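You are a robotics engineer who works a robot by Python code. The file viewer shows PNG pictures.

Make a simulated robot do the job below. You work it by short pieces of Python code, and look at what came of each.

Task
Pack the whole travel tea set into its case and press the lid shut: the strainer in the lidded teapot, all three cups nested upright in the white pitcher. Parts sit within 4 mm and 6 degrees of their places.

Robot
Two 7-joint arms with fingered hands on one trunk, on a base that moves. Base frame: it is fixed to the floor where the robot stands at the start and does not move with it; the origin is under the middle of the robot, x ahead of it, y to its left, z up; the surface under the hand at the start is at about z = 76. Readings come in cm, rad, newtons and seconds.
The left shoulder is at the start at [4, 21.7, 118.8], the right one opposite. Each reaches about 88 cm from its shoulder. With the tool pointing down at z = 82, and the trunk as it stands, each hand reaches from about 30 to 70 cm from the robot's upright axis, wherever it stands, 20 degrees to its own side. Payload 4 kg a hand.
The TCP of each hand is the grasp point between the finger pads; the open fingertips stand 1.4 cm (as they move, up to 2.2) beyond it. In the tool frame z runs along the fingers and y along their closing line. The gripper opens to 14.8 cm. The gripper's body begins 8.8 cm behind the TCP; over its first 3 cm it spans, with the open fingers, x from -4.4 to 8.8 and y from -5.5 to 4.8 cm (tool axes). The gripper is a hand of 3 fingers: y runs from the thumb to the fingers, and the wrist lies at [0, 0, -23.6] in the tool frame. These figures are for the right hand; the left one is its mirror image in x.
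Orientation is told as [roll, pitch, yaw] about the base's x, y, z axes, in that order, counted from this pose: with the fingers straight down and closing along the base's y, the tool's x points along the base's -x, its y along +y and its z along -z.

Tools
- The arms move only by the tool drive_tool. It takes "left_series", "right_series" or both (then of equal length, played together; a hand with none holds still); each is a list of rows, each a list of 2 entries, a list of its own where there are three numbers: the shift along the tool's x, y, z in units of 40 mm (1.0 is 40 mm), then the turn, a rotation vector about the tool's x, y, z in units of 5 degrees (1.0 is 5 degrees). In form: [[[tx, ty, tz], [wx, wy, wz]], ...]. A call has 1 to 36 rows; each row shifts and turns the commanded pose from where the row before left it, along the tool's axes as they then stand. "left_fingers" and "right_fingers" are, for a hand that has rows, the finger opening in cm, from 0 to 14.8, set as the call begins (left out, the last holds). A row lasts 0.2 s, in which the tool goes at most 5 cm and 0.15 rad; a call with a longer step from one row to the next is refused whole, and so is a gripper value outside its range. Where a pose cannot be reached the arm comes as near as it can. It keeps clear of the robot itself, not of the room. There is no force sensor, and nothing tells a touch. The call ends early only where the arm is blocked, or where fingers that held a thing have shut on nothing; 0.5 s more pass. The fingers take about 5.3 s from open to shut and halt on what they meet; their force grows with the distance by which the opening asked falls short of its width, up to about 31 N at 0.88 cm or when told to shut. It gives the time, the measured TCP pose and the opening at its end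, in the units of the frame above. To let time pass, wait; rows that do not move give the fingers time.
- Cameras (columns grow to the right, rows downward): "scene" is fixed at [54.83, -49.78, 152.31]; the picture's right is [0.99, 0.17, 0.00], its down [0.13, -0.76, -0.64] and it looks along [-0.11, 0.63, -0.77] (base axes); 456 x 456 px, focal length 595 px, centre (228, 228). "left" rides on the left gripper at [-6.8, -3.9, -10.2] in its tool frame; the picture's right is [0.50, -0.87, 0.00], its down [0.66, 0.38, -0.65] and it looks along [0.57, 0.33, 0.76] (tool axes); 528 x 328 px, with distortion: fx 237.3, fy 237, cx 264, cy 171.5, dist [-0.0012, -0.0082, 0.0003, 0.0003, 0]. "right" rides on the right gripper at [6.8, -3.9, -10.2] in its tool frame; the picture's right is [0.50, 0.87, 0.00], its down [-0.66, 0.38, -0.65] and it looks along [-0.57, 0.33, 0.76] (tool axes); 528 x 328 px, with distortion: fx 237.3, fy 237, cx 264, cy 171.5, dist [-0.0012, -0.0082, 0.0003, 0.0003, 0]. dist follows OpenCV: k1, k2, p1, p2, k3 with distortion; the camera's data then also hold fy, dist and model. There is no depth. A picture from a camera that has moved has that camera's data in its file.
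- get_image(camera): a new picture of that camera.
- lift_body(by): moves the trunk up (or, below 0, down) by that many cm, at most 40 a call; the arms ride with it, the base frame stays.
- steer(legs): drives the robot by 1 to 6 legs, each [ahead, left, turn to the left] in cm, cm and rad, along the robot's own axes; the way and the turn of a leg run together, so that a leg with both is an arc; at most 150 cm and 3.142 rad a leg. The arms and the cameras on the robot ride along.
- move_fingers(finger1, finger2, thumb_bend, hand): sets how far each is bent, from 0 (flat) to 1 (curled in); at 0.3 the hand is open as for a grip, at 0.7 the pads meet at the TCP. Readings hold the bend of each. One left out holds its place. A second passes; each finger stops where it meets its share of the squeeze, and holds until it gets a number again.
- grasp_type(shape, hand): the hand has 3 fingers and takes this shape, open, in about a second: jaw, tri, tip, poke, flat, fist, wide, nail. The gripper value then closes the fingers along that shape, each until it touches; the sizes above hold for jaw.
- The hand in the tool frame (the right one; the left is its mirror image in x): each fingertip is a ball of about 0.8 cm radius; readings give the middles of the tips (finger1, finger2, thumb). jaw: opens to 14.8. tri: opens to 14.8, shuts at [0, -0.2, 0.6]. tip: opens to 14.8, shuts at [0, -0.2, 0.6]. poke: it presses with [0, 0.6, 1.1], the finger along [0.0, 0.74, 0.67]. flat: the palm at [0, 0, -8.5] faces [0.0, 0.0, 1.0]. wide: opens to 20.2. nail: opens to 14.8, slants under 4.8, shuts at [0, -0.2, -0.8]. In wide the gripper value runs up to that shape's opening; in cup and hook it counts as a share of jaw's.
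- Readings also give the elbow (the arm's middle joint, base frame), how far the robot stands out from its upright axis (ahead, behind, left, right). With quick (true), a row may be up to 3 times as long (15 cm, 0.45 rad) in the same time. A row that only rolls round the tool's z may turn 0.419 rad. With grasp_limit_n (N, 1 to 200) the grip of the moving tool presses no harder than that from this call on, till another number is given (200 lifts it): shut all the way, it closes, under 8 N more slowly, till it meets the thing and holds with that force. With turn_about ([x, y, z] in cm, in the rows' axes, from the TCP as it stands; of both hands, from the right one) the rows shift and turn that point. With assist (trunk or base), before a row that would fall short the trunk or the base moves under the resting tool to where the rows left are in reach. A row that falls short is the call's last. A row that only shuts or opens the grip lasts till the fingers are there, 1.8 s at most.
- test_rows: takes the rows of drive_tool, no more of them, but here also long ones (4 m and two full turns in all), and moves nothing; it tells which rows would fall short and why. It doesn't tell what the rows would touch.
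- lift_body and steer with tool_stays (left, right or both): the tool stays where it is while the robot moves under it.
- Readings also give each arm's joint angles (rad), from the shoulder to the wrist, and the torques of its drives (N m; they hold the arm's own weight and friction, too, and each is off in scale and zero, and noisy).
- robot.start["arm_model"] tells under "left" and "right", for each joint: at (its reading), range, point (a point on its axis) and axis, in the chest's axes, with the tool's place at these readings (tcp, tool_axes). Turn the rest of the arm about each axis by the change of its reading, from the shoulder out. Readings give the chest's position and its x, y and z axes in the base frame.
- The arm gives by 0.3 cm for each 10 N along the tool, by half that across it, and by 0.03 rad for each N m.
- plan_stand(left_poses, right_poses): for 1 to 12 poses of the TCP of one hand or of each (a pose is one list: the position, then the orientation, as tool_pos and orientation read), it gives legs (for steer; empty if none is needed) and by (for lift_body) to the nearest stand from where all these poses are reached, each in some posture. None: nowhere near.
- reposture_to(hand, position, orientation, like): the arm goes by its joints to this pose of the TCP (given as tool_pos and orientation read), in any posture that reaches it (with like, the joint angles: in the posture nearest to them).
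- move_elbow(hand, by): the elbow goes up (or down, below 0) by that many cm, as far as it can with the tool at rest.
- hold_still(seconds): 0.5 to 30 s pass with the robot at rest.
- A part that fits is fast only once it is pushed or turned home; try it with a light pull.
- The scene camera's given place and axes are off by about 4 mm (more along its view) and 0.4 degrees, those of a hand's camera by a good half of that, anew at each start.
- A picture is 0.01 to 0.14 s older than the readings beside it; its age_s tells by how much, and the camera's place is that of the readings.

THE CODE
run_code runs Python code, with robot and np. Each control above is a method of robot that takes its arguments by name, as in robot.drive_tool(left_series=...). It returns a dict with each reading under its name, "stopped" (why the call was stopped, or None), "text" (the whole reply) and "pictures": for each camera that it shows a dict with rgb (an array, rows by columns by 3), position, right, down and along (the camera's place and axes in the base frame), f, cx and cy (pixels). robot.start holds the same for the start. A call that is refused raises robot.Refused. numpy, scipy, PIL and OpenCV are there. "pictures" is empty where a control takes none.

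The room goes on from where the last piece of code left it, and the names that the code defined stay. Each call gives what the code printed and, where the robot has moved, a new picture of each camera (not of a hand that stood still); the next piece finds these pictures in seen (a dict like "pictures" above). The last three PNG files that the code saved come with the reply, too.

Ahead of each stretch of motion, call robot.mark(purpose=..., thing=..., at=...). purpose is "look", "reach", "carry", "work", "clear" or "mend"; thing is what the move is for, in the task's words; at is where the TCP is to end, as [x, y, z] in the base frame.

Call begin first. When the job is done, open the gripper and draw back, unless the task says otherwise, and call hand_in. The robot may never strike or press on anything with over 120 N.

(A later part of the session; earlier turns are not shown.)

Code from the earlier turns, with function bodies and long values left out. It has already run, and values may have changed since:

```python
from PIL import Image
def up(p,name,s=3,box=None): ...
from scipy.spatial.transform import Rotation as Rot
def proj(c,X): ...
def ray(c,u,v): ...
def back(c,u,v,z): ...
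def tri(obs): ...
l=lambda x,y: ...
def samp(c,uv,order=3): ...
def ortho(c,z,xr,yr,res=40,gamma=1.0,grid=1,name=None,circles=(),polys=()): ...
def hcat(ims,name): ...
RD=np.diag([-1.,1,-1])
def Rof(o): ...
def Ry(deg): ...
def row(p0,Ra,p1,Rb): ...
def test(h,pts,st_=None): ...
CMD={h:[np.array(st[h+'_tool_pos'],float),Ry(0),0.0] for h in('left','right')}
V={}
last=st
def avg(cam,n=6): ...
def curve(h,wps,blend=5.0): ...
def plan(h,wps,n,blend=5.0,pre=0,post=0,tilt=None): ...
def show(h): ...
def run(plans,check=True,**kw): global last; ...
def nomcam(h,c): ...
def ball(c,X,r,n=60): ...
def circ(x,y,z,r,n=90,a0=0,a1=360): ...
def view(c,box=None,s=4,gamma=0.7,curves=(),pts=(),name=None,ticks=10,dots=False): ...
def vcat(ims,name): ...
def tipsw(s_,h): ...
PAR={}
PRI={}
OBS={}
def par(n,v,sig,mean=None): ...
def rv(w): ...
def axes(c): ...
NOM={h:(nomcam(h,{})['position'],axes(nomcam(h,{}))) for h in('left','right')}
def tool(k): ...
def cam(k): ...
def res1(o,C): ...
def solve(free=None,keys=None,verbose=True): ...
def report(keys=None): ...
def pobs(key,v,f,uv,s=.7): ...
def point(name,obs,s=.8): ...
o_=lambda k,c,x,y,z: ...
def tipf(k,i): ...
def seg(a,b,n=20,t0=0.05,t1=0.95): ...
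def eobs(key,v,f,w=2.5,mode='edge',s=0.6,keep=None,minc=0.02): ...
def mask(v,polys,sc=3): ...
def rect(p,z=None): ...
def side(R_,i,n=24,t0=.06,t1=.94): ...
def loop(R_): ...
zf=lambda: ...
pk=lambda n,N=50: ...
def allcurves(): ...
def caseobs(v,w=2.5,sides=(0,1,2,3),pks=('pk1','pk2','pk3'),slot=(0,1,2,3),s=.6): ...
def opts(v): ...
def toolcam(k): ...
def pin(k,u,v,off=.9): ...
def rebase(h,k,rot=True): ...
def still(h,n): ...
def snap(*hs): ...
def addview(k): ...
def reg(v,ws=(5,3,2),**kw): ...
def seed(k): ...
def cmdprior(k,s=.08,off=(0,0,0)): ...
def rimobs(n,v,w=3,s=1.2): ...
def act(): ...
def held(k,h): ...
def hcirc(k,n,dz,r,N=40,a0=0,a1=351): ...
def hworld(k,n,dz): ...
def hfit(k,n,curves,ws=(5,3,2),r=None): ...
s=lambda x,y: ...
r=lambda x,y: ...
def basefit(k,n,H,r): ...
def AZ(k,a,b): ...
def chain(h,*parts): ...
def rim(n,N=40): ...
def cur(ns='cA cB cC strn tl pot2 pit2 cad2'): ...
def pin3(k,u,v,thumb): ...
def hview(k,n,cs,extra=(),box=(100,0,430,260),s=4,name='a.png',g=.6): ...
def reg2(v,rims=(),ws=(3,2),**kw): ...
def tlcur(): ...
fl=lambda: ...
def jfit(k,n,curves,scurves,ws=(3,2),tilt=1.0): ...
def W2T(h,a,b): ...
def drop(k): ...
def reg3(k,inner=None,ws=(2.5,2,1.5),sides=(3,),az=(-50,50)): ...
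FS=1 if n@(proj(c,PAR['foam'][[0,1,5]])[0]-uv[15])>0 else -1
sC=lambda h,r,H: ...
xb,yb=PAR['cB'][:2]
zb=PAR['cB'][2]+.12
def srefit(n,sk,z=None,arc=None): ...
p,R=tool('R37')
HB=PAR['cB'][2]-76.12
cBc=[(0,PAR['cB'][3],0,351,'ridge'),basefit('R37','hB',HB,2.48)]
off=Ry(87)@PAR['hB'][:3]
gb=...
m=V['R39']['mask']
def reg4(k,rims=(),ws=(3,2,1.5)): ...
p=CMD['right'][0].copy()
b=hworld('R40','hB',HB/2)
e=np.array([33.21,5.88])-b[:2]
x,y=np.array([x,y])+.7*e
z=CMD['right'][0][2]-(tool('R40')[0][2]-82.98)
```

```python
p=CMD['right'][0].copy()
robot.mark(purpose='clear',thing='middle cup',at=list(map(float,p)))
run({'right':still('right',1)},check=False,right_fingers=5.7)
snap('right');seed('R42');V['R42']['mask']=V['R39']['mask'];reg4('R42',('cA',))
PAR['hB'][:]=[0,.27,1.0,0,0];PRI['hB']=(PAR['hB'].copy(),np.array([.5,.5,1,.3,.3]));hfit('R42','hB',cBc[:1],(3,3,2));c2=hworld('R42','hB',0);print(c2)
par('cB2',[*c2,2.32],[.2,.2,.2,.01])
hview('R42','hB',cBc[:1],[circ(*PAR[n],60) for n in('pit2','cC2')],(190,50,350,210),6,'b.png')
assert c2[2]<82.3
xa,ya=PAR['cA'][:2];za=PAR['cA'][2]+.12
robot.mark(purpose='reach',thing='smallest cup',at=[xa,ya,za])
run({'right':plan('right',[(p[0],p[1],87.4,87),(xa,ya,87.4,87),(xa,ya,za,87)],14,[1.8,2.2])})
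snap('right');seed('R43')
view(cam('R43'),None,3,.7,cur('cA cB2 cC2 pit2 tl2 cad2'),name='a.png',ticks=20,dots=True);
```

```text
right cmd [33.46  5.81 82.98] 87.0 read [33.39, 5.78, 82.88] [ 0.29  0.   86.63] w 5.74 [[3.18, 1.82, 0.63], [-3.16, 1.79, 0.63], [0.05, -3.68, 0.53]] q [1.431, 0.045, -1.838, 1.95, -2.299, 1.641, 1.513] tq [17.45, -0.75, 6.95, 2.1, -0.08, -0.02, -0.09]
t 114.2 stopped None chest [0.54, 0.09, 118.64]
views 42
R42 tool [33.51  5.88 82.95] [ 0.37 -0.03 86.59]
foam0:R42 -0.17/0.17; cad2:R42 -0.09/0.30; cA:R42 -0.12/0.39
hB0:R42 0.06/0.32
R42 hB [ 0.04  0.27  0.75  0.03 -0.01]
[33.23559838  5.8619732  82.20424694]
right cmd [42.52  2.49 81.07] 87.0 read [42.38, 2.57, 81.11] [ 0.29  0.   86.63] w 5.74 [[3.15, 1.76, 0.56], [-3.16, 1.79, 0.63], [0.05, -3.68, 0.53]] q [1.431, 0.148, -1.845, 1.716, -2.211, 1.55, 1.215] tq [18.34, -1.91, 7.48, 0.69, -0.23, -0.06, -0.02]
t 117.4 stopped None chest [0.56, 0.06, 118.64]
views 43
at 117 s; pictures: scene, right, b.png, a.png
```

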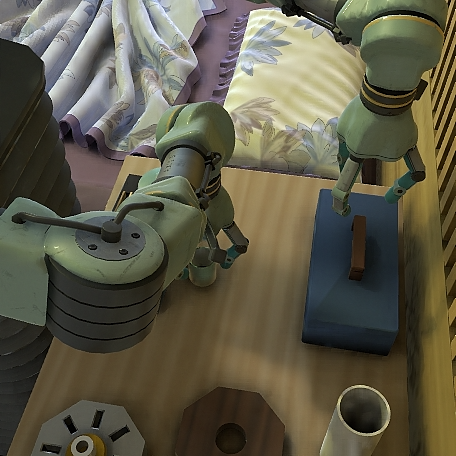

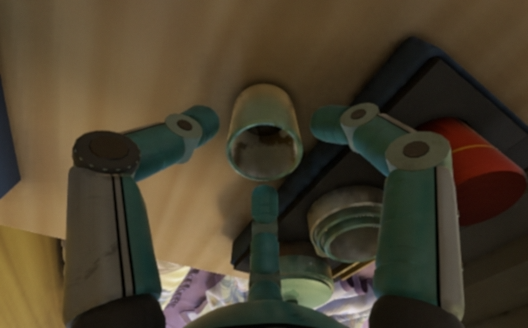

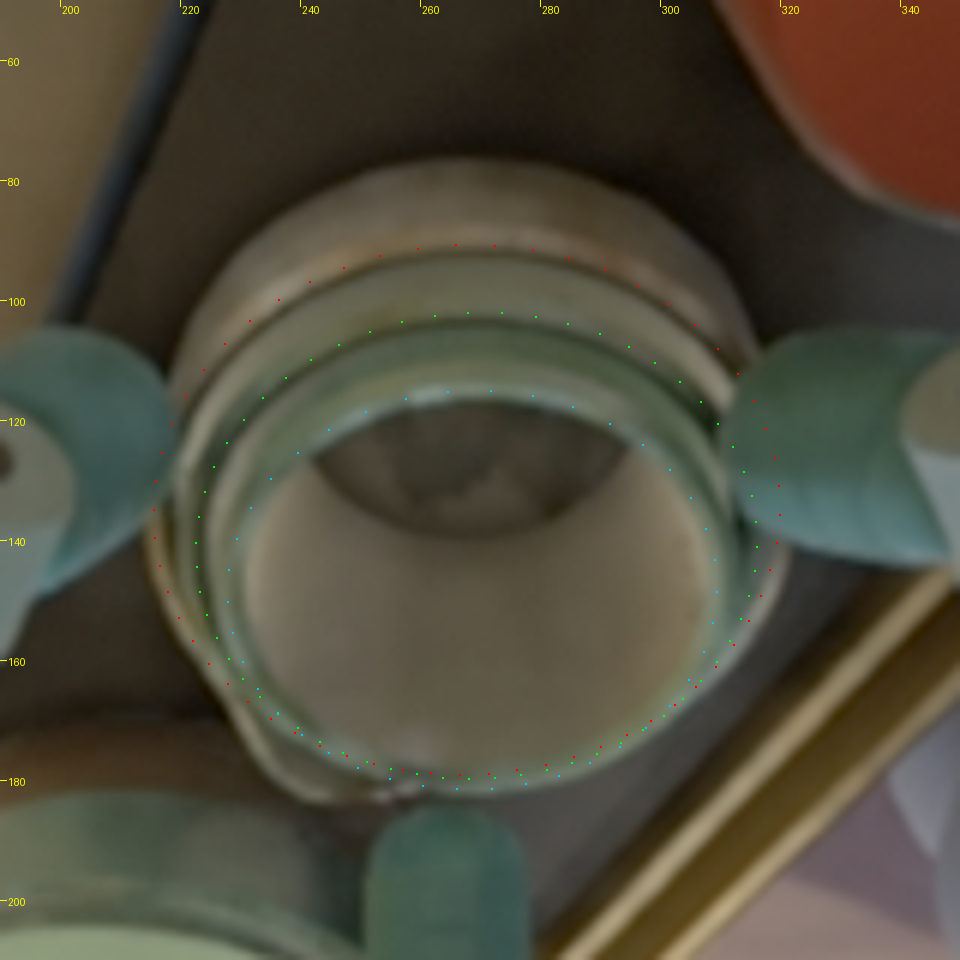

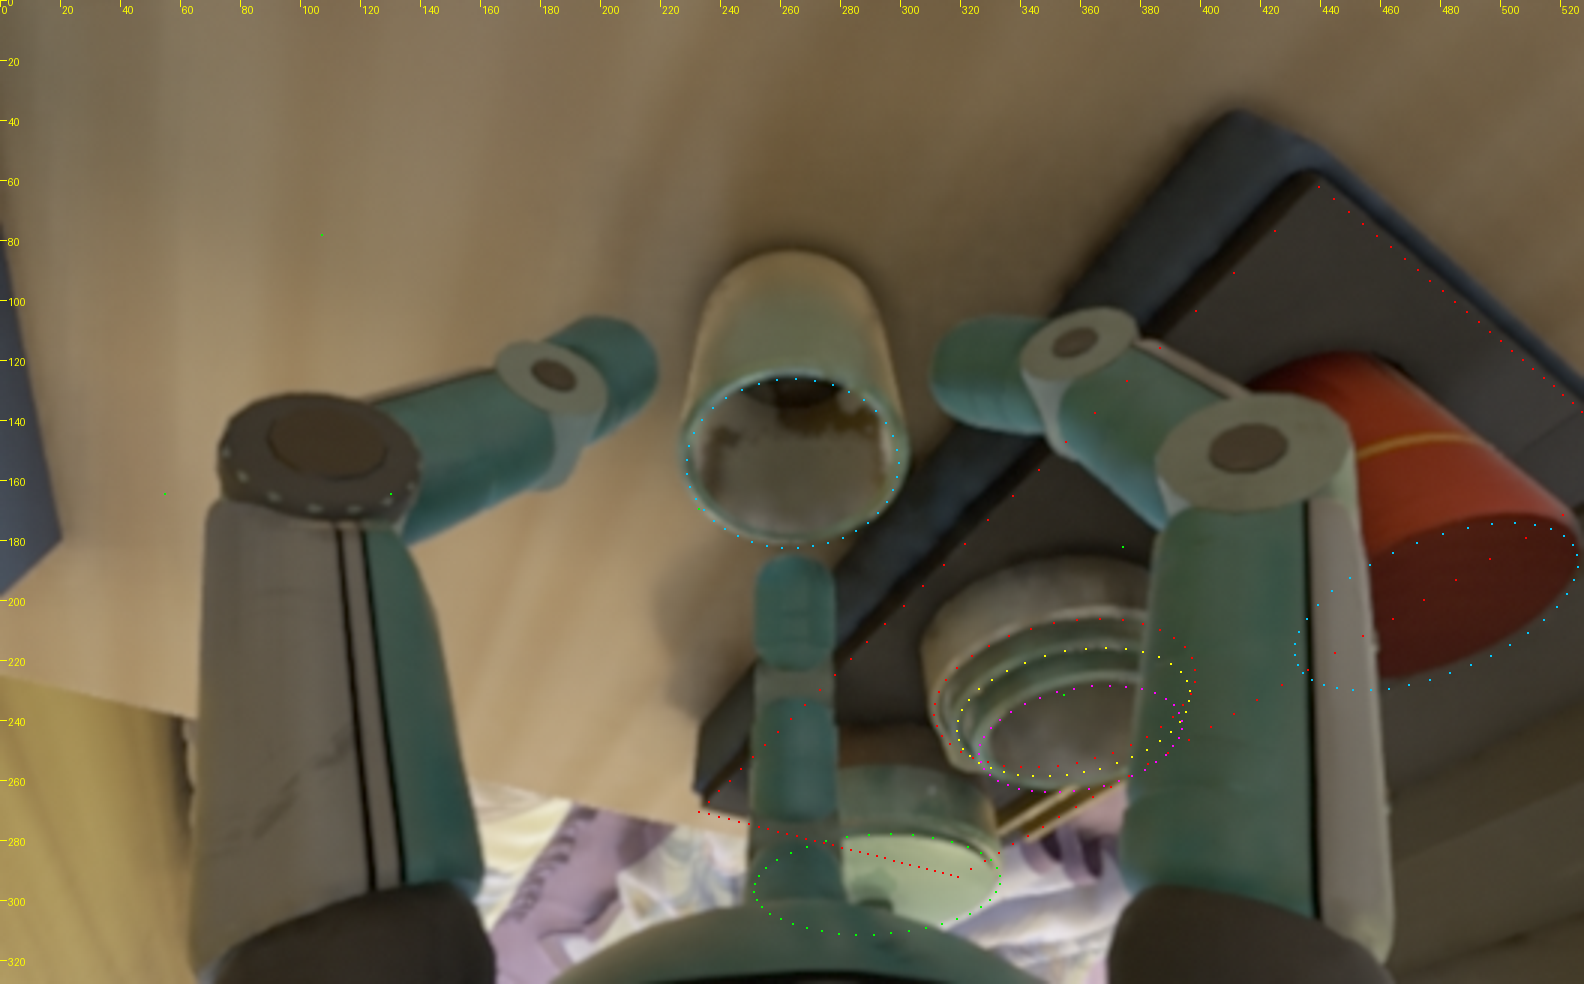

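```python
mask('R43',[[(185,984),(200,510),(220,410),(360,390),(500,340),(600,315),(660,360),(610,440),(415,550),(490,870),(500,984)],[(1110,984),(1115,850),(1160,525),(1040,440),(928,400),(960,318),(1120,305),(1350,410),(1400,984)],[(745,984),(752,555),(835,555),(850,984)]])
PAR['v_R43'][:3]+=[-.05,.1,.08]
for w in(3,2,1.5):
    caseobs('R43',w*1.3,sides=(0,3),slot=(),pks=());rimobs('cA','R43',w);eobs('cad2:R43','R43',lambda c:rim('cad2',30),w,s=1.)
    solve(['v_R43'],[q for q in OBS if q.endswith(':R43')],False)
print(tool('R43')[0])
m=V['R42'].pop('mask')
for w in(2,1.5):
    rimobs('cB2','R43',w);rimobs('cB2','R42',w);solve(['cB2'],['cB2:R42','cB2:R43'],False)
print(PAR['cB2']);report([q for q in OBS if q.endswith(':R43')]+['cB2:R42'])
p,R=tool('R43');HA=PAR['cA'][2]-76.12;par('hA',[*(R.T@(PAR['cA'][:3]-p)),0,0],[.5,.5,1,2,2]);print(PAR['hA'])
cAc=[(0,PAR['cA'][3],0,351,'ridge'),basefit('R43','hA',HA,2.09)]
cAc[1]=(HA,2.085,*cAc[1][2:]);hfit('R43','hA',cAc,(3,2))
rebase('right','R43',False)
assert np.linalg.norm(CMD['right'][0]-[xa,ya,za])<.4
run({'right':still('right',1)},check=False,right_fingers=0,grasp_limit_n=22)
assert 3.3<last['right_grip_width']<4.3
snap('right');seed('R44');hfit('R44','hA',cAc,(6,4,3,2))
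assert PAR['hA'][2]<.3
x0,y0=CMD['right'][0][:2];off=Ry(87)@PAR['hA'][:3]; x,y=PAR['cB2'][:2]-off[:2]+[-.08,.08]
robot.mark(purpose='carry',thing='smallest cup',at=[x,y,83.6])
run({'right':plan('right',[(x0,y0,89.8,87),(x,y,89.8,87),(x,y,87.85,87)],15,[3,1.7])})
snap('right');seed('R45');hfit('R45','hA',cAc,(4,3,2))
V['R45']['mask']=V['R39']['mask'];PAR['v_R45'][:3]+=[.08,-.08,0];reg4('R45',ws=(4,3,2,1.5))
for w in(2,1.5):
    eobs('tl2:R45','R45',lambda c:rim('tl2'),w,s=1.3);solve(['v_R45'],[q for q in OBS if q.endswith(':R45')],False)
print(hworld('R45','hA',0),hworld('R45','hA',HA),PAR['cB2'])
hview('R45','hA',cAc,[circ(*PAR[n],60) for n in('cB2','tl2','cad2')]+[loop(rect(PAR['foam']))],(170,0,380,230),5.5);
```

```text
[42.46007895  2.58310226 81.13859008]
[33.23007144  5.88636764 82.15933879  2.3231616 ]
foam0:R43 -0.06/0.15; foam3:R43 0.15/0.16; cA:R43 -0.12/0.34; cad2:R43 -0.15/0.21; cB2:R43 0.23/0.37; cB2:R42 0.05/0.32
[ 0.09087896 -0.06987892  0.18393886  0.          0.        ]
hb 0.03/0.15
[4.84925964 2.10741098]
hA0:R43 -0.04/0.32; hA1:R43 0.01/0.06
R43 hA [ 0.09 -0.08  0.14  0.44  0.39]
rebase right [-0.06  0.09  0.06] [ 0.    0.61 -0.38]
right cmd [42.46  2.58 81.14] 87.0 read [42.41, 2.58, 81.09] [ 0.29  0.   86.63] w 3.77 [[2.39, 1.45, 0.66], [-1.98, 1.07, 0.5], [-0.05, -2.63, 0.51]] q [1.431, 0.148, -1.845, 1.716, -2.213, 1.55, 1.215] tq [19.05, -0.59, 7.66, 1.31, -0.09, 0.15, 0.07]
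t 119.2 stopped None chest [0.57, 0.06, 118.64]
views 44
hA0:R44 -0.01/0.31; hA1:R44 0.01/0.02
R44 hA [ 0.2   0.03  0.01 -0.01 -0.18]
right cmd [33.19  6.16 87.85] 87.0 read [32.89, 6.12, 87.71] [ 0.29  0.   86.63] w 3.81 [[2.39, 1.55, 0.53], [-1.94, 1.21, 0.49], [-0.05, -2.63, 0.51]] q [1.518, 0.042, -1.765, 2.0, -2.218, 1.696, 1.517] tq [17.27, -0.83, 6.98, 0.75, -0.14, 0.06, -0.04]
t 122.6 stopped None chest [0.54, 0.09, 118.64]
views 45
hA0:R45 0.02/0.23; hA1:R45 0.00/0.08
R45 hA [0.18 0.05 0.03 0.43 0.05]
R45 tool [33.16  6.05 87.77] [ 0.41  0.03 86.65]
foam0:R45 0.00/0.10; cad2:R45 0.20/0.21
[33.09031318  5.87874826 87.69407699] [33.09308282  5.8666217  82.8601334 ] [33.23007144  5.88636764 82.15933879  2.3231616 ]
at 123 s; pictures: scene, right, a.png
```

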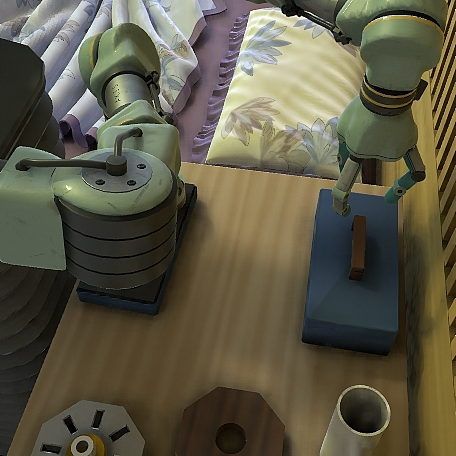

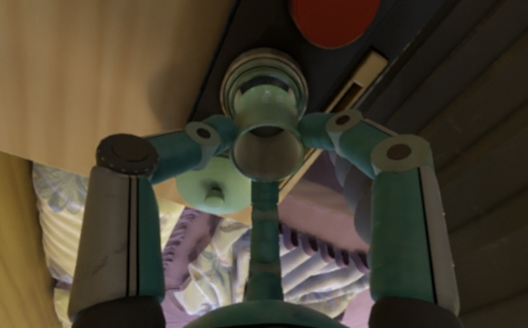

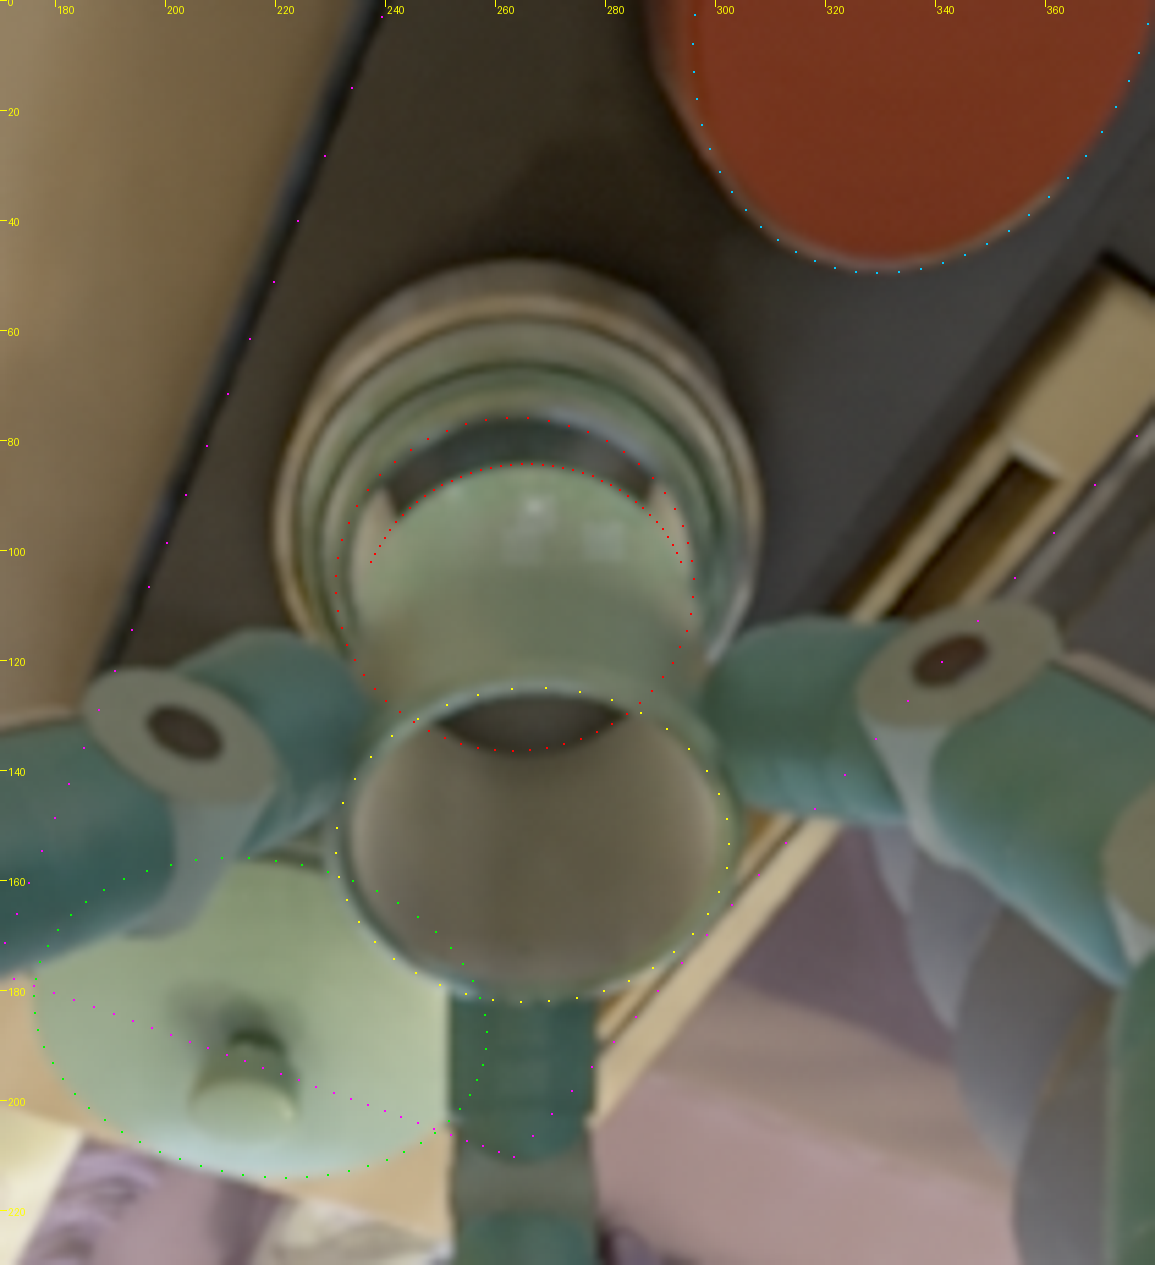

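```python
rebase('right','R45',False)
p=CMD['right'][0].copy();x,y=p[0]+.15,p[1]-.03
robot.mark(purpose='carry',thing='smallest cup',at=[x,y,83.6])
run({'right':chain('right',([(x,y,p[2]-.3,87)],2),([(x,y,83.6,87)],8))})
snap('right');seed('R46');V['R46']['mask']=V['R39']['mask'];reg4('R46');hfit('R46','hA',cAc[:1],(3,2));print(hworld('R46','hA',0))
hview('R46','hA',cAc[:1],[circ(*PAR[n],60) for n in('cB2','tl2','cad2')]);
```

```text
rebase right [-0.04 -0.11 -0.13] [-0.07  0.39 -0.37]
right cmd [33.3   6.03 83.6 ] 87.0 read [33.19, 6.12, 83.61] [ 0.29  0.   86.63] w 3.83 [[2.4, 1.46, 0.54], [-1.94, 1.21, 0.49], [-0.05, -2.63, 0.51]] q [1.445, 0.038, -1.827, 1.957, -2.285, 1.649, 1.52] tq [16.62, -1.54, 6.24, 1.73, -0.15, -0.11, -0.01]
t 124.9 stopped None chest [0.53, 0.08, 118.65]
views 46
R46 tool [33.33  6.1  83.7 ] [ 0.41 -0.03 86.61]
foam0:R46 0.05/0.05; cad2:R46 -0.03/0.17
hA0:R46 -0.01/0.21
R46 hA [ 0.3   0.01 -0.18  1.55  1.42]
[33.30531247  5.79496137 83.87717487]
at 125 s; pictures: scene, right, a.png
```

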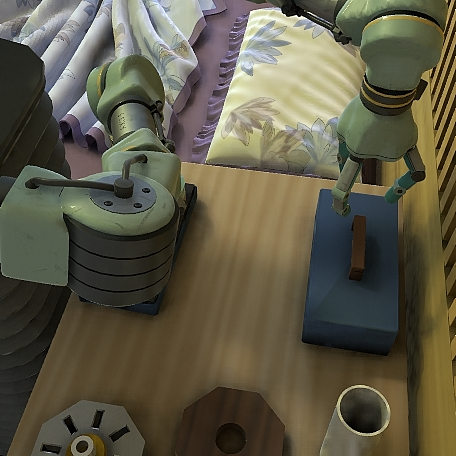

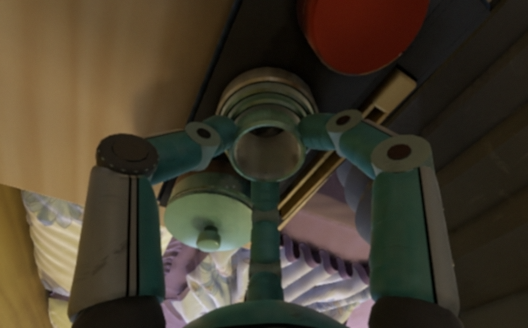

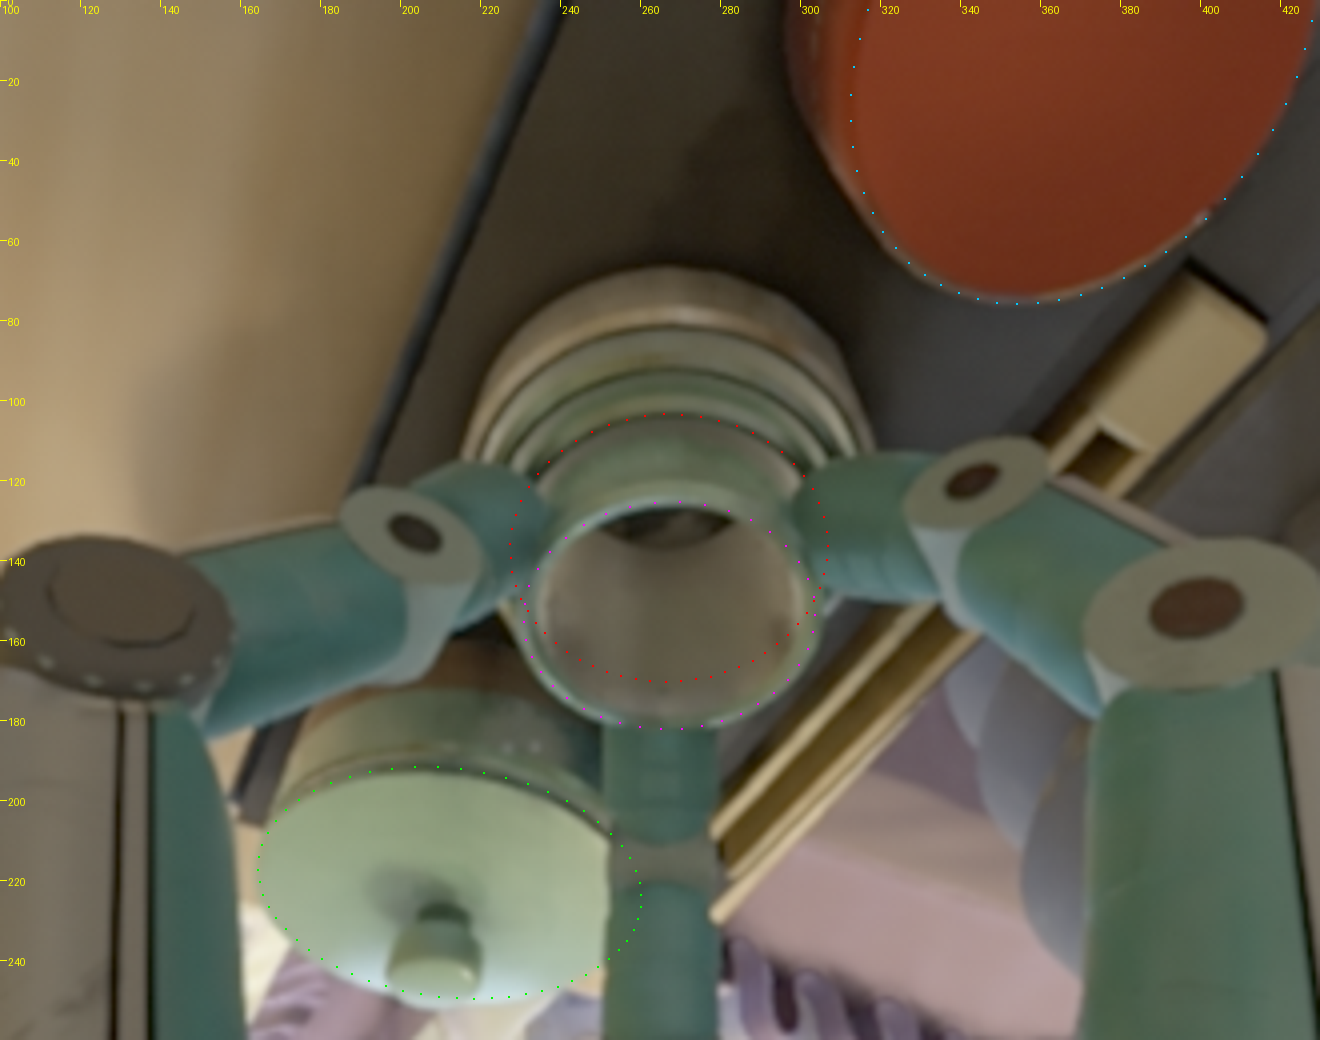

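```python
for k in('R38','R39','R40','R41','R42','R44','R45','R46'): drop(k)
# box: centre, axes, half sizes, edge radius; an edge = (axis, s1, s2)
def bedge(c,ctr,A,hs,rho,e,n=20,t0=-.9,t1=.9):
    ax,s1,s2=e;o=[i for i in range(3) if i!=ax];q=np.zeros((n,3));h=np.array(hs)-rho
    q[:,ax]=np.linspace(t0,t1,n)*h[ax];q[:,o[0]]=s1*h[o[0]];q[:,o[1]]=s2*h[o[1]]
    X=ctr+q@A.T;nn=np.cross(A[:,ax],X[0]-c['position']);nn/=np.linalg.norm(nn)
    if nn@(s1*A[:,o[0]]+s2*A[:,o[1]])<0: nn=-nn
    return X+rho*nn
def sil(c,ctr,A,hs,rho):
    v=A.T@(c['position']-ctr);out=[]
    for ax in range(3):
        o=[i for i in range(3) if i!=ax]
        for s1 in(-1,1):
            for s2 in(-1,1):
                if (v[o[0]]*s1>hs[o[0]])!=(v[o[1]]*s2>hs[o[1]]): out.append((ax,s1,s2))
    return out
Rz=lambda a:rv(np.array([0,0,np.radians(a)]))
par('lp',[65.0,5.95,-.8],[1,1,3]);par('ls',[6.2,12.35,6.3,.3],[.5,.5,.5,.15])
def lidbox(): x,y,a=PAR['lp'];s_=PAR['ls'];return np.array([x,y,PAR['tab'][0]+s_[2]/2]),Rz(a),np.array([s_[0],s_[1],s_[2]/2]),s_[3]
par('hd',[.8,4.5,2.6,.8],[.3,.5,.5,.3])
def hdbox(b=None):
    ctr,A,hs,_=b or lidbox();h=PAR['hd'];return ctr+A[:,2]*(hs[2]+h[2]-h[3]/2),A,np.array([h[0],h[1],h[3]/2]),.15
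par('sh',[6.2,12.35,2.4,.3],[.5,.5,.5,.15])
def shbox(): f=PAR['foam'];s_=PAR['sh'];return np.array([f[0],f[1],PAR['tab'][0]+s_[2]/2]),Rz(f[2]),np.array([s_[0],s_[1],s_[2]/2]),s_[3]
def front(c,X): return X[((X-c['position'])@c['along'])>.45*np.linalg.norm(X-c['position'],axis=1)]
def bcurves(k,bf,n=30): c=cam(k);b=bf();return front(c,np.concatenate([bedge(c,*b,e,max(4,int(n*b[2][e[0]]/12)),-1,1) for e in sil(c,*b)]))
def boxobs(name,k,bf,w,s=1.,skip=(),n=24):
    c=cam(k);b=bf()
    for e in sil(c,*b):
        if e in skip: continue
        N=max(5,int(n*b[2][e[0]]/12));X=bedge(c,*b,e,N);ok=((X-c['position'])@c['along'])>.5*np.linalg.norm(X-c['position'],axis=1)
        eobs('%s%s:%s'%(name,''.join(map(str,e)),k),k,lambda c,e=e,N=N:bedge(c,*bf(),e,N),w,s=s,keep=lambda uv:ok)
mask('L37',[[(220,984),(240,430),(340,400),(450,320),(610,315),(645,380),(610,430),(530,450),(425,530),(490,870),(500,984)],[(1080,984),(1100,850),(1180,555),(1020,480),(935,380),(980,315),(1100,360),(1300,400),(1385,450),(1380,984)],[(740,984),(752,565),(830,565),(845,984)]])
V['R37']['mask']=V['R21']['mask'].copy();V['R37']['mask'][80:192,212:310]=True
mask('S45',[[(990,400),(1270,400),(1260,580),(1190,610),(1150,590),(1055,570),(1050,650),(1000,650)]])
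for it,w in enumerate((5,3,2)):
    for k in('S45','L37','R21','R37','L21','R0'): boxobs('lid',k,lidbox,w*(.5 if k in('S45','R0') else 1.2))
    rimobs('cB','L37',2);rimobs('cA','L37',2);caseobs('L37',2.5,sides=(0,3),slot=(),pks=())
    if it: 
        for k in('S45','L37','R21','R0'): boxobs('hd',k,hdbox,w*(.8 if k in('S45','R0') else 1.6),n=40)
    fr=['lp','ls','hd','tab','v_L37','v_R21','v_R37']
    solve(fr,[q for q in OBS if q[:2] in('li','hd') or q[-3:] in('L37','R21','R37')],it==2)
report([q for q in OBS if q[:2] in('li','hd')])
print(tool('L37')[0],V['L37']['cp'],np.degrees(Rot.from_matrix(tool('L37')[1]@RD).as_euler('xyz')).round(2))
hcat([view(cam('S45'),(295,180,405,360),5.5,.6,[bcurves('S45',lidbox),bcurves('S45',hdbox,60)],dots=True),view(cam('L37'),(140,0,380,200),4.8,.6,[bcurves('L37',lidbox,60),bcurves('L37',hdbox,90)],dots=True)],'a.png')
hcat([view(cam('R21'),(230,115,400,285),5,.6,[bcurves('R21',lidbox),bcurves('R21',hdbox,90)],dots=True),view(cam('R37'),(220,150,528,328),3.3,.6,[bcurves('R37',lidbox,60),bcurves('R37',hdbox,90)],dots=True)],'b.png')
hcat([view(cam('S1'),(70,165,205,325),5.5,.5,[bcurves('S1',shbox)],dots=True),view(cam('R43'),(220,20,528,290),3.3,.5,[bcurves('R43',shbox,60)],dots=True)],'c.png')
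```

```text
lp [64.89  5.73 -0.49] +- [0.01 0.03 0.09]
ls [ 6.14 12.22  6.64  0.22] +- [0.02 0.04 0.09 0.1 ]
hd [0.88 4.82 2.92 0.62] +- [0.02 0.03 0.06 0.06]
tab [75.97] +- [0.06]
v_L37 [-0.0936  0.2239  0.1078  0.0001 -0.0003  0.001 ] +- [0.029 0.058 0.051 0.002 0.002 0.002]
v_R21 [-0.1691 -0.0046  0.0404  0.0017  0.0004  0.0004] +- [0.034 0.033 0.06  0.002 0.003 0.002]
v_R37 [-0.3597  0.0524  0.0672  0.0019 -0.0025  0.0002] +- [0.033 0.028 0.052 0.002 0.003 0.002]
lid0-1-1:S45 0.03/0.10; lid1-1-1:S45 0.01/0.15; lid111:S45 0.19/0.19; lid2-11:S45 0.13/0.13; lid21-1:S45 -0.20/0.20; lid0-11:L37 -0.01/0.10; lid1-11:L37 0.10/0.10; lid111:L37 -0.10/0.11; lid0-1-1:R21 0.20/0.20; lid1-1-1:R21 0.05/0.05; lid111:R21 -0.05/0.25; lid21-1:R21 -0.26/0.26; lid011:R37 -0.07/0.07; lid1-1-1:R37 -0.26/0.26; lid111:R37 -0.55/0.85; lid2-11:R37 0.27/0.27; lid21-1:R37 -0.68/0.68; lid1-11:L21 -0.27/0.27; lid0-1-1:R0 -0.02/0.02; lid011:R0 -0.15/0.15; lid1-1-1:R0 0.00/0.11; lid111:R0 0.06/0.20; lid2-11:R0 0.10/0.10; lid21-1:R0 -0.07/0.10; hd0-1-1:S45 -0.14/0.14; hd1-1-1:S45 -0.02/0.22; hd111:S45 0.12/0.17; hd2-11:S45 0.15/0.15; hd21-1:S45 0.22/0.22; hd01-1:L37 0.06/0.74; hd1-11:L37 0.02/0.12; hd11-1:L37 -0.08/0.09; hd2-11:L37 -0.07/0.07; hd0-1-1:R21 0.75/0.75; hd1-1-1:R21 0.13/0.14; hd111:R21 -0.11/0.18; hd21-1:R21 -0.10/0.10; hd0-1-1:R0 -1.19/1.19; hd1-1-1:R0 0.06/0.16; hd111:R0 0.14/0.24; hd2-11:R0 -0.24/0.24; hd21-1:R0 -0.09/0.09; lid0-1-1:R37 0.21/0.21; hd0-11:L37 0.13/0.13; hd011:R0 -0.30/0.30
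[63.67645717  7.03954967 94.88487787] [64.  7. 95.] [ 0.32 -0.14 88.92]
at 125 s; pictures: a.png, b.png, c.png
```

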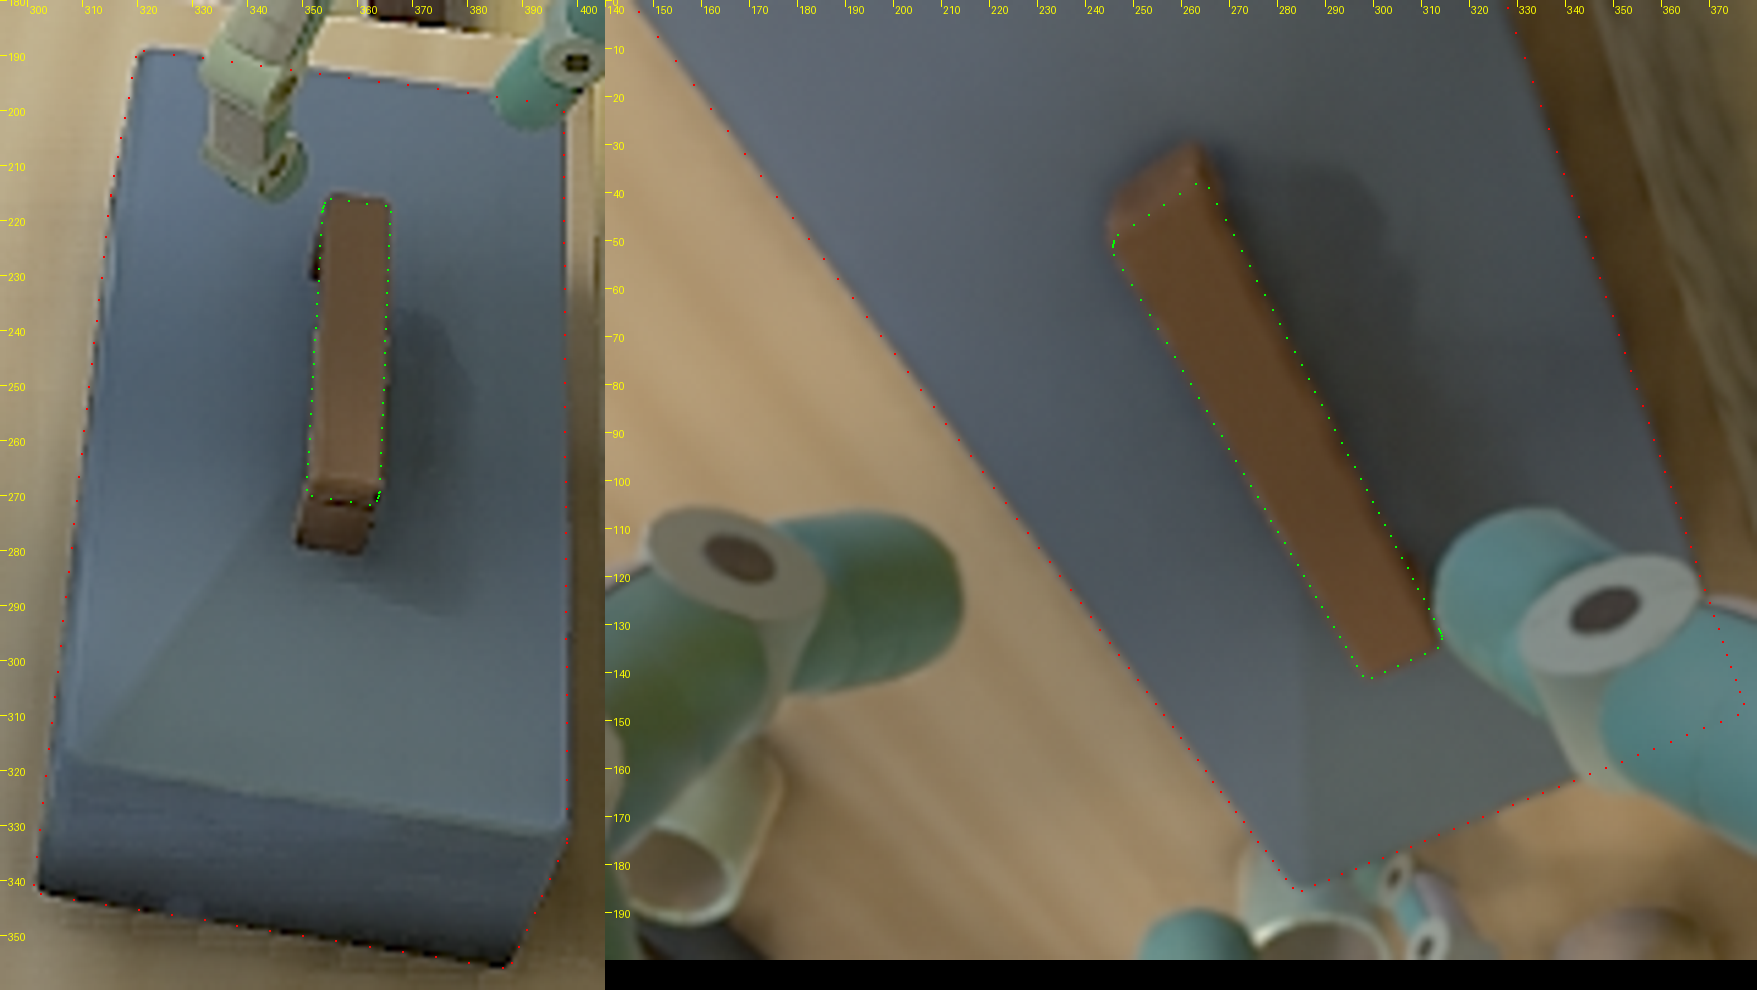

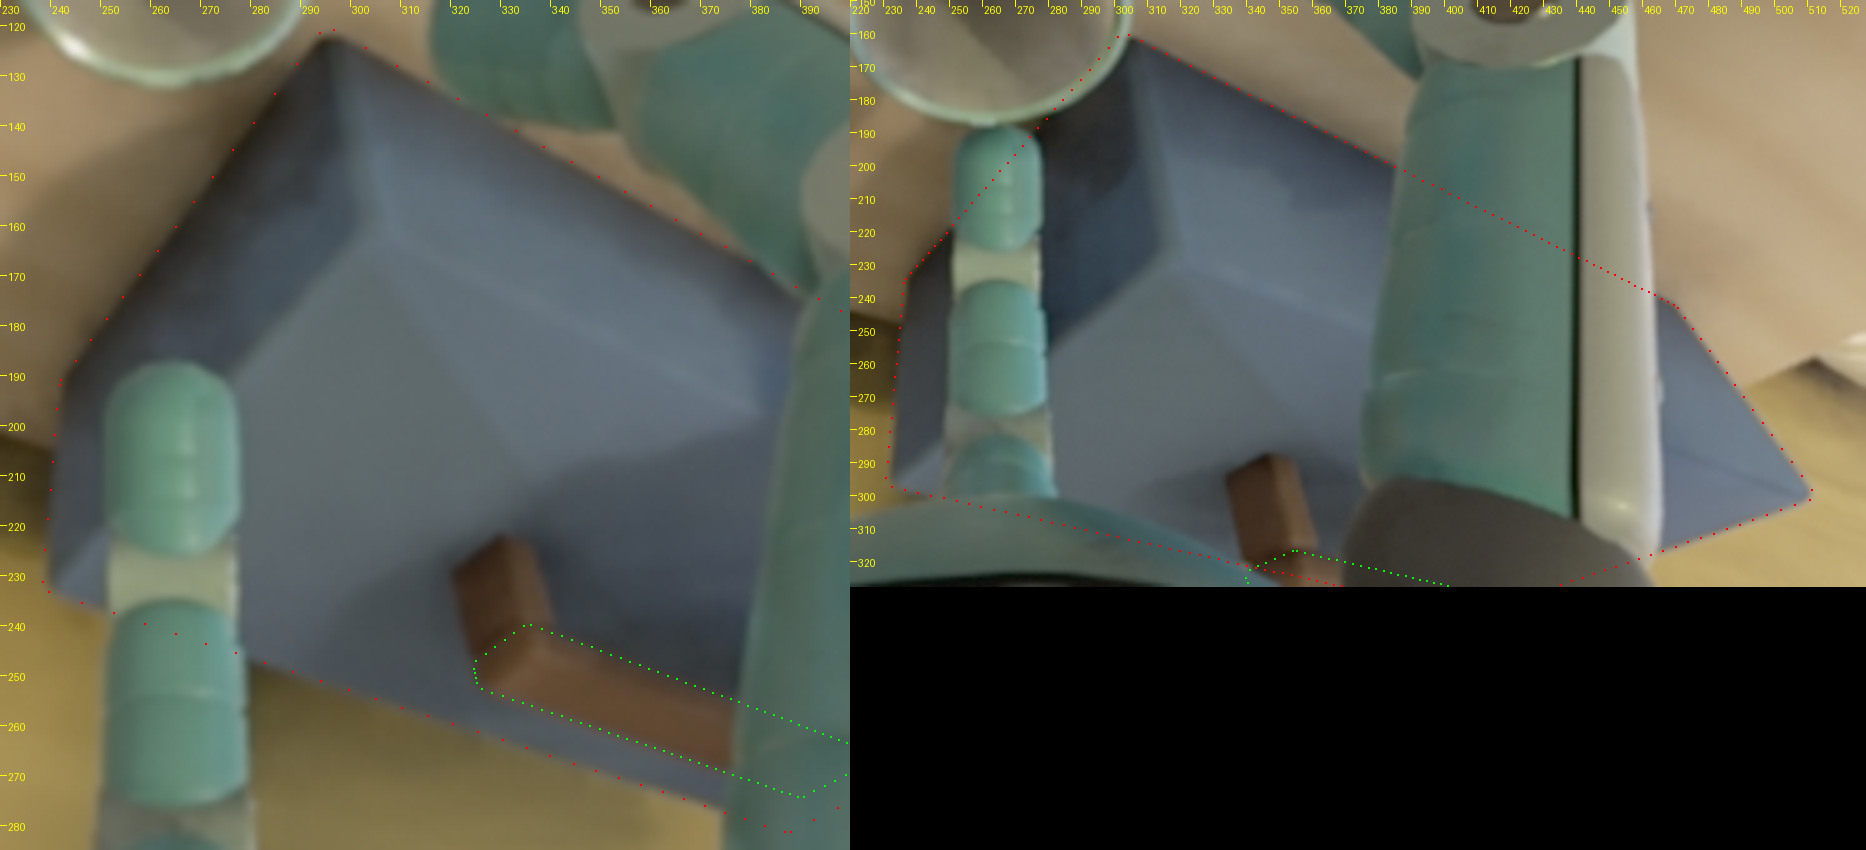

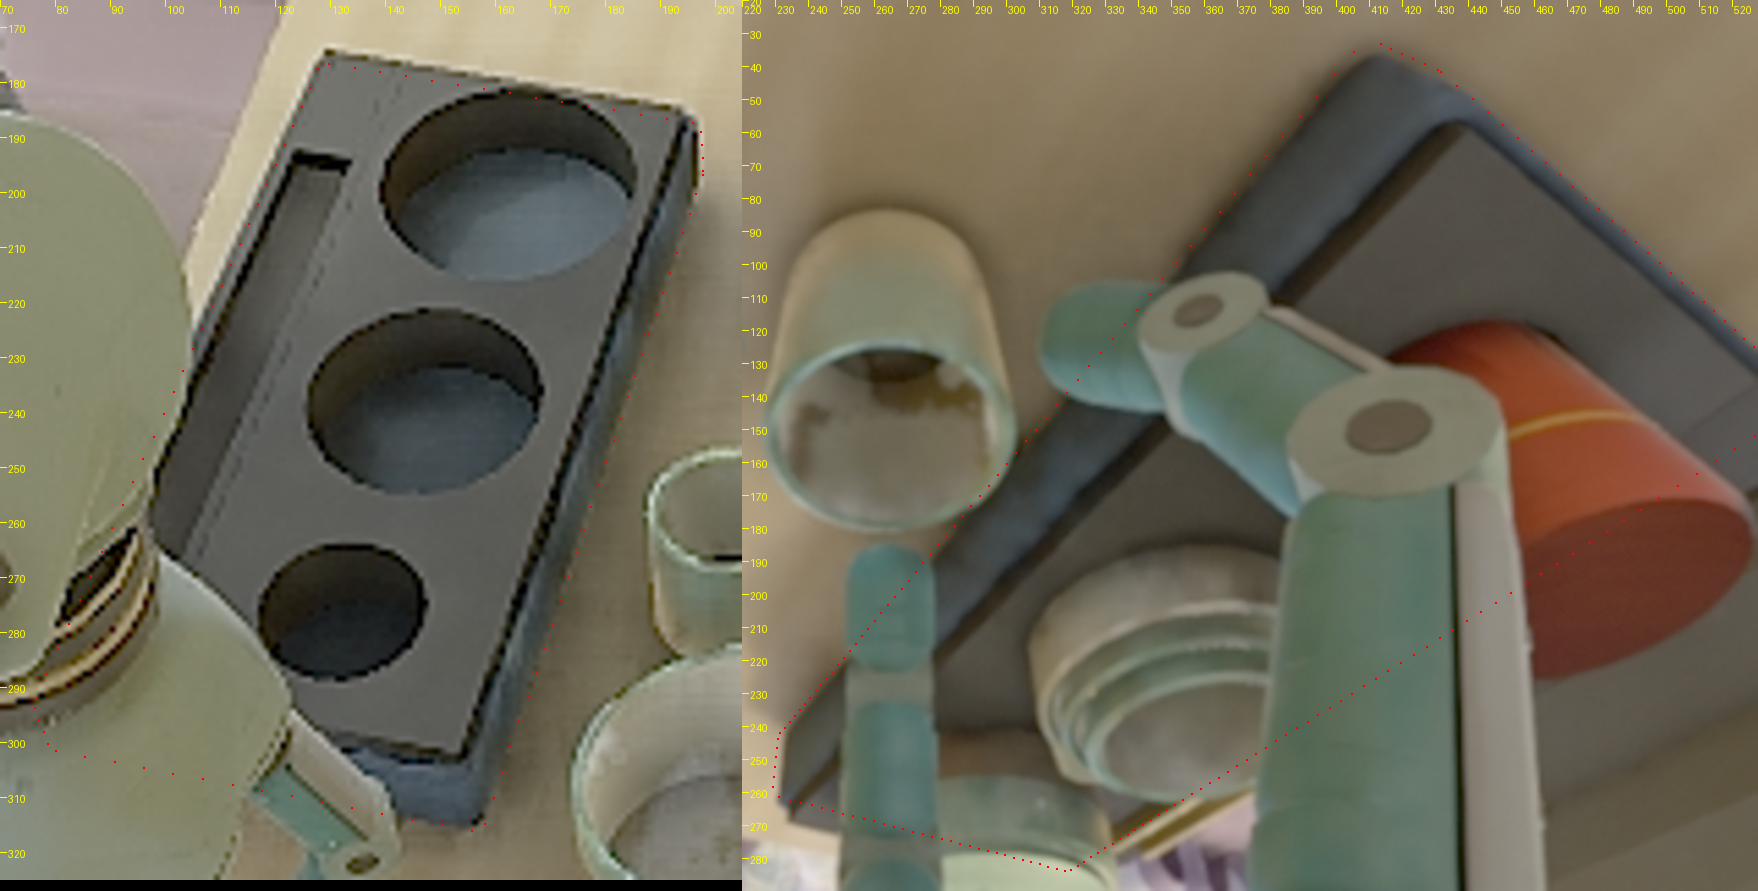

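```python
PAR['sh'][:]=[6.07,12.25,2.7,.25]
for w in(2.5,1.5):
    for k in('R43','R1','L26','L27','S1'):
        c=cam(k);v=shbox()[1].T@(c['position']-shbox()[0])
        skip=[e for e in sil(c,*shbox()) if e[0]<2 and e[2]==1 and abs(v[1-e[0]]-e[1]*PAR['sh'][1-e[0]])>6]
        boxobs('sh',k,shbox,w*(.6 if k=='S1' else 1),skip=skip)
    solve(['sh'],[q for q in OBS if q[:2]=='sh'])
report([q for q in OBS if q[:2]=='sh'])
print('brown octagon corner',tri([(cam('S45'),219,386.5),(cam('R21'),703/3,68/3)]),tri([(cam('S45'),259.5,393),(cam('R21'),497/3,136/3)]))
def simcam(h,q):
    R=Ry(q[3]);c=dict(V['R0']);A=R@NOM[h][1];c.update(position=np.array(q[:3])+R@NOM[h][0],right=A[:,0],down=A[:,1],along=A[:,2],rgb=np.repeat(V['R43']['mask'][...,None]*120.,3,2));return c
f=PAR['foam'];B=lambda z:loop(rect([f[0],f[1],f[2],6.1,12.25,z]))
ims=[view(simcam('right',q),None,1.6,1,[B(76),B(78.8),B(85.4)],ticks=0) for q in[(50,-18,84,90),(50,-18,88,100),(46,-17,88,88),(46,-17,92,92),(44,-17,86,60),(48,-17,86,125)]]
hcat(ims[:2],'t1.png');hcat(ims[2:4],'t2.png');hcat(ims[4:],'t3.png');vcat([Image.open('t%d.png'%i) for i in(1,2,3)],'a.png')
import os
for i in(1,2,3): os.remove('t%d.png'%i)
```

```text
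sh [ 6.15 12.32  2.67  0.38] +- [0.02 0.02 0.18 0.06]
sh [ 6.16 12.33  2.68  0.38] +- [0.02 0.02 0.16 0.05]
sh0-11:R43 -0.05/0.15; sh11-1:R43 -0.24/0.24; sh21-1:R43 1.07/1.07; sh211:R43 -1.06/1.06; sh0-1-1:R1 0.22/0.22; sh1-11:R1 -0.30/0.30; sh2-1-1:R1 0.01/0.01; sh21-1:R1 -0.67/0.67; sh01-1:L26 -0.15/0.15; sh11-1:L26 0.07/0.07; sh2-11:L26 -0.26/0.26; sh01-1:L27 -0.19/0.19; sh11-1:L27 0.07/0.07; sh2-11:L27 0.14/0.14; sh11-1:S1 -0.13/0.13; sh211:S1 -0.44/0.44
brown octagon corner (array([ 50.74, -16.69,  82.7 ]), [array([16.9, -6.9]), array([ -2.7, -53. ])]) (array([ 54.45, -18.48,  84.76]), [array([ 4.9, -2.3]), array([ -2.6, -14.8])])
at 125 s; pictures: a.png
```

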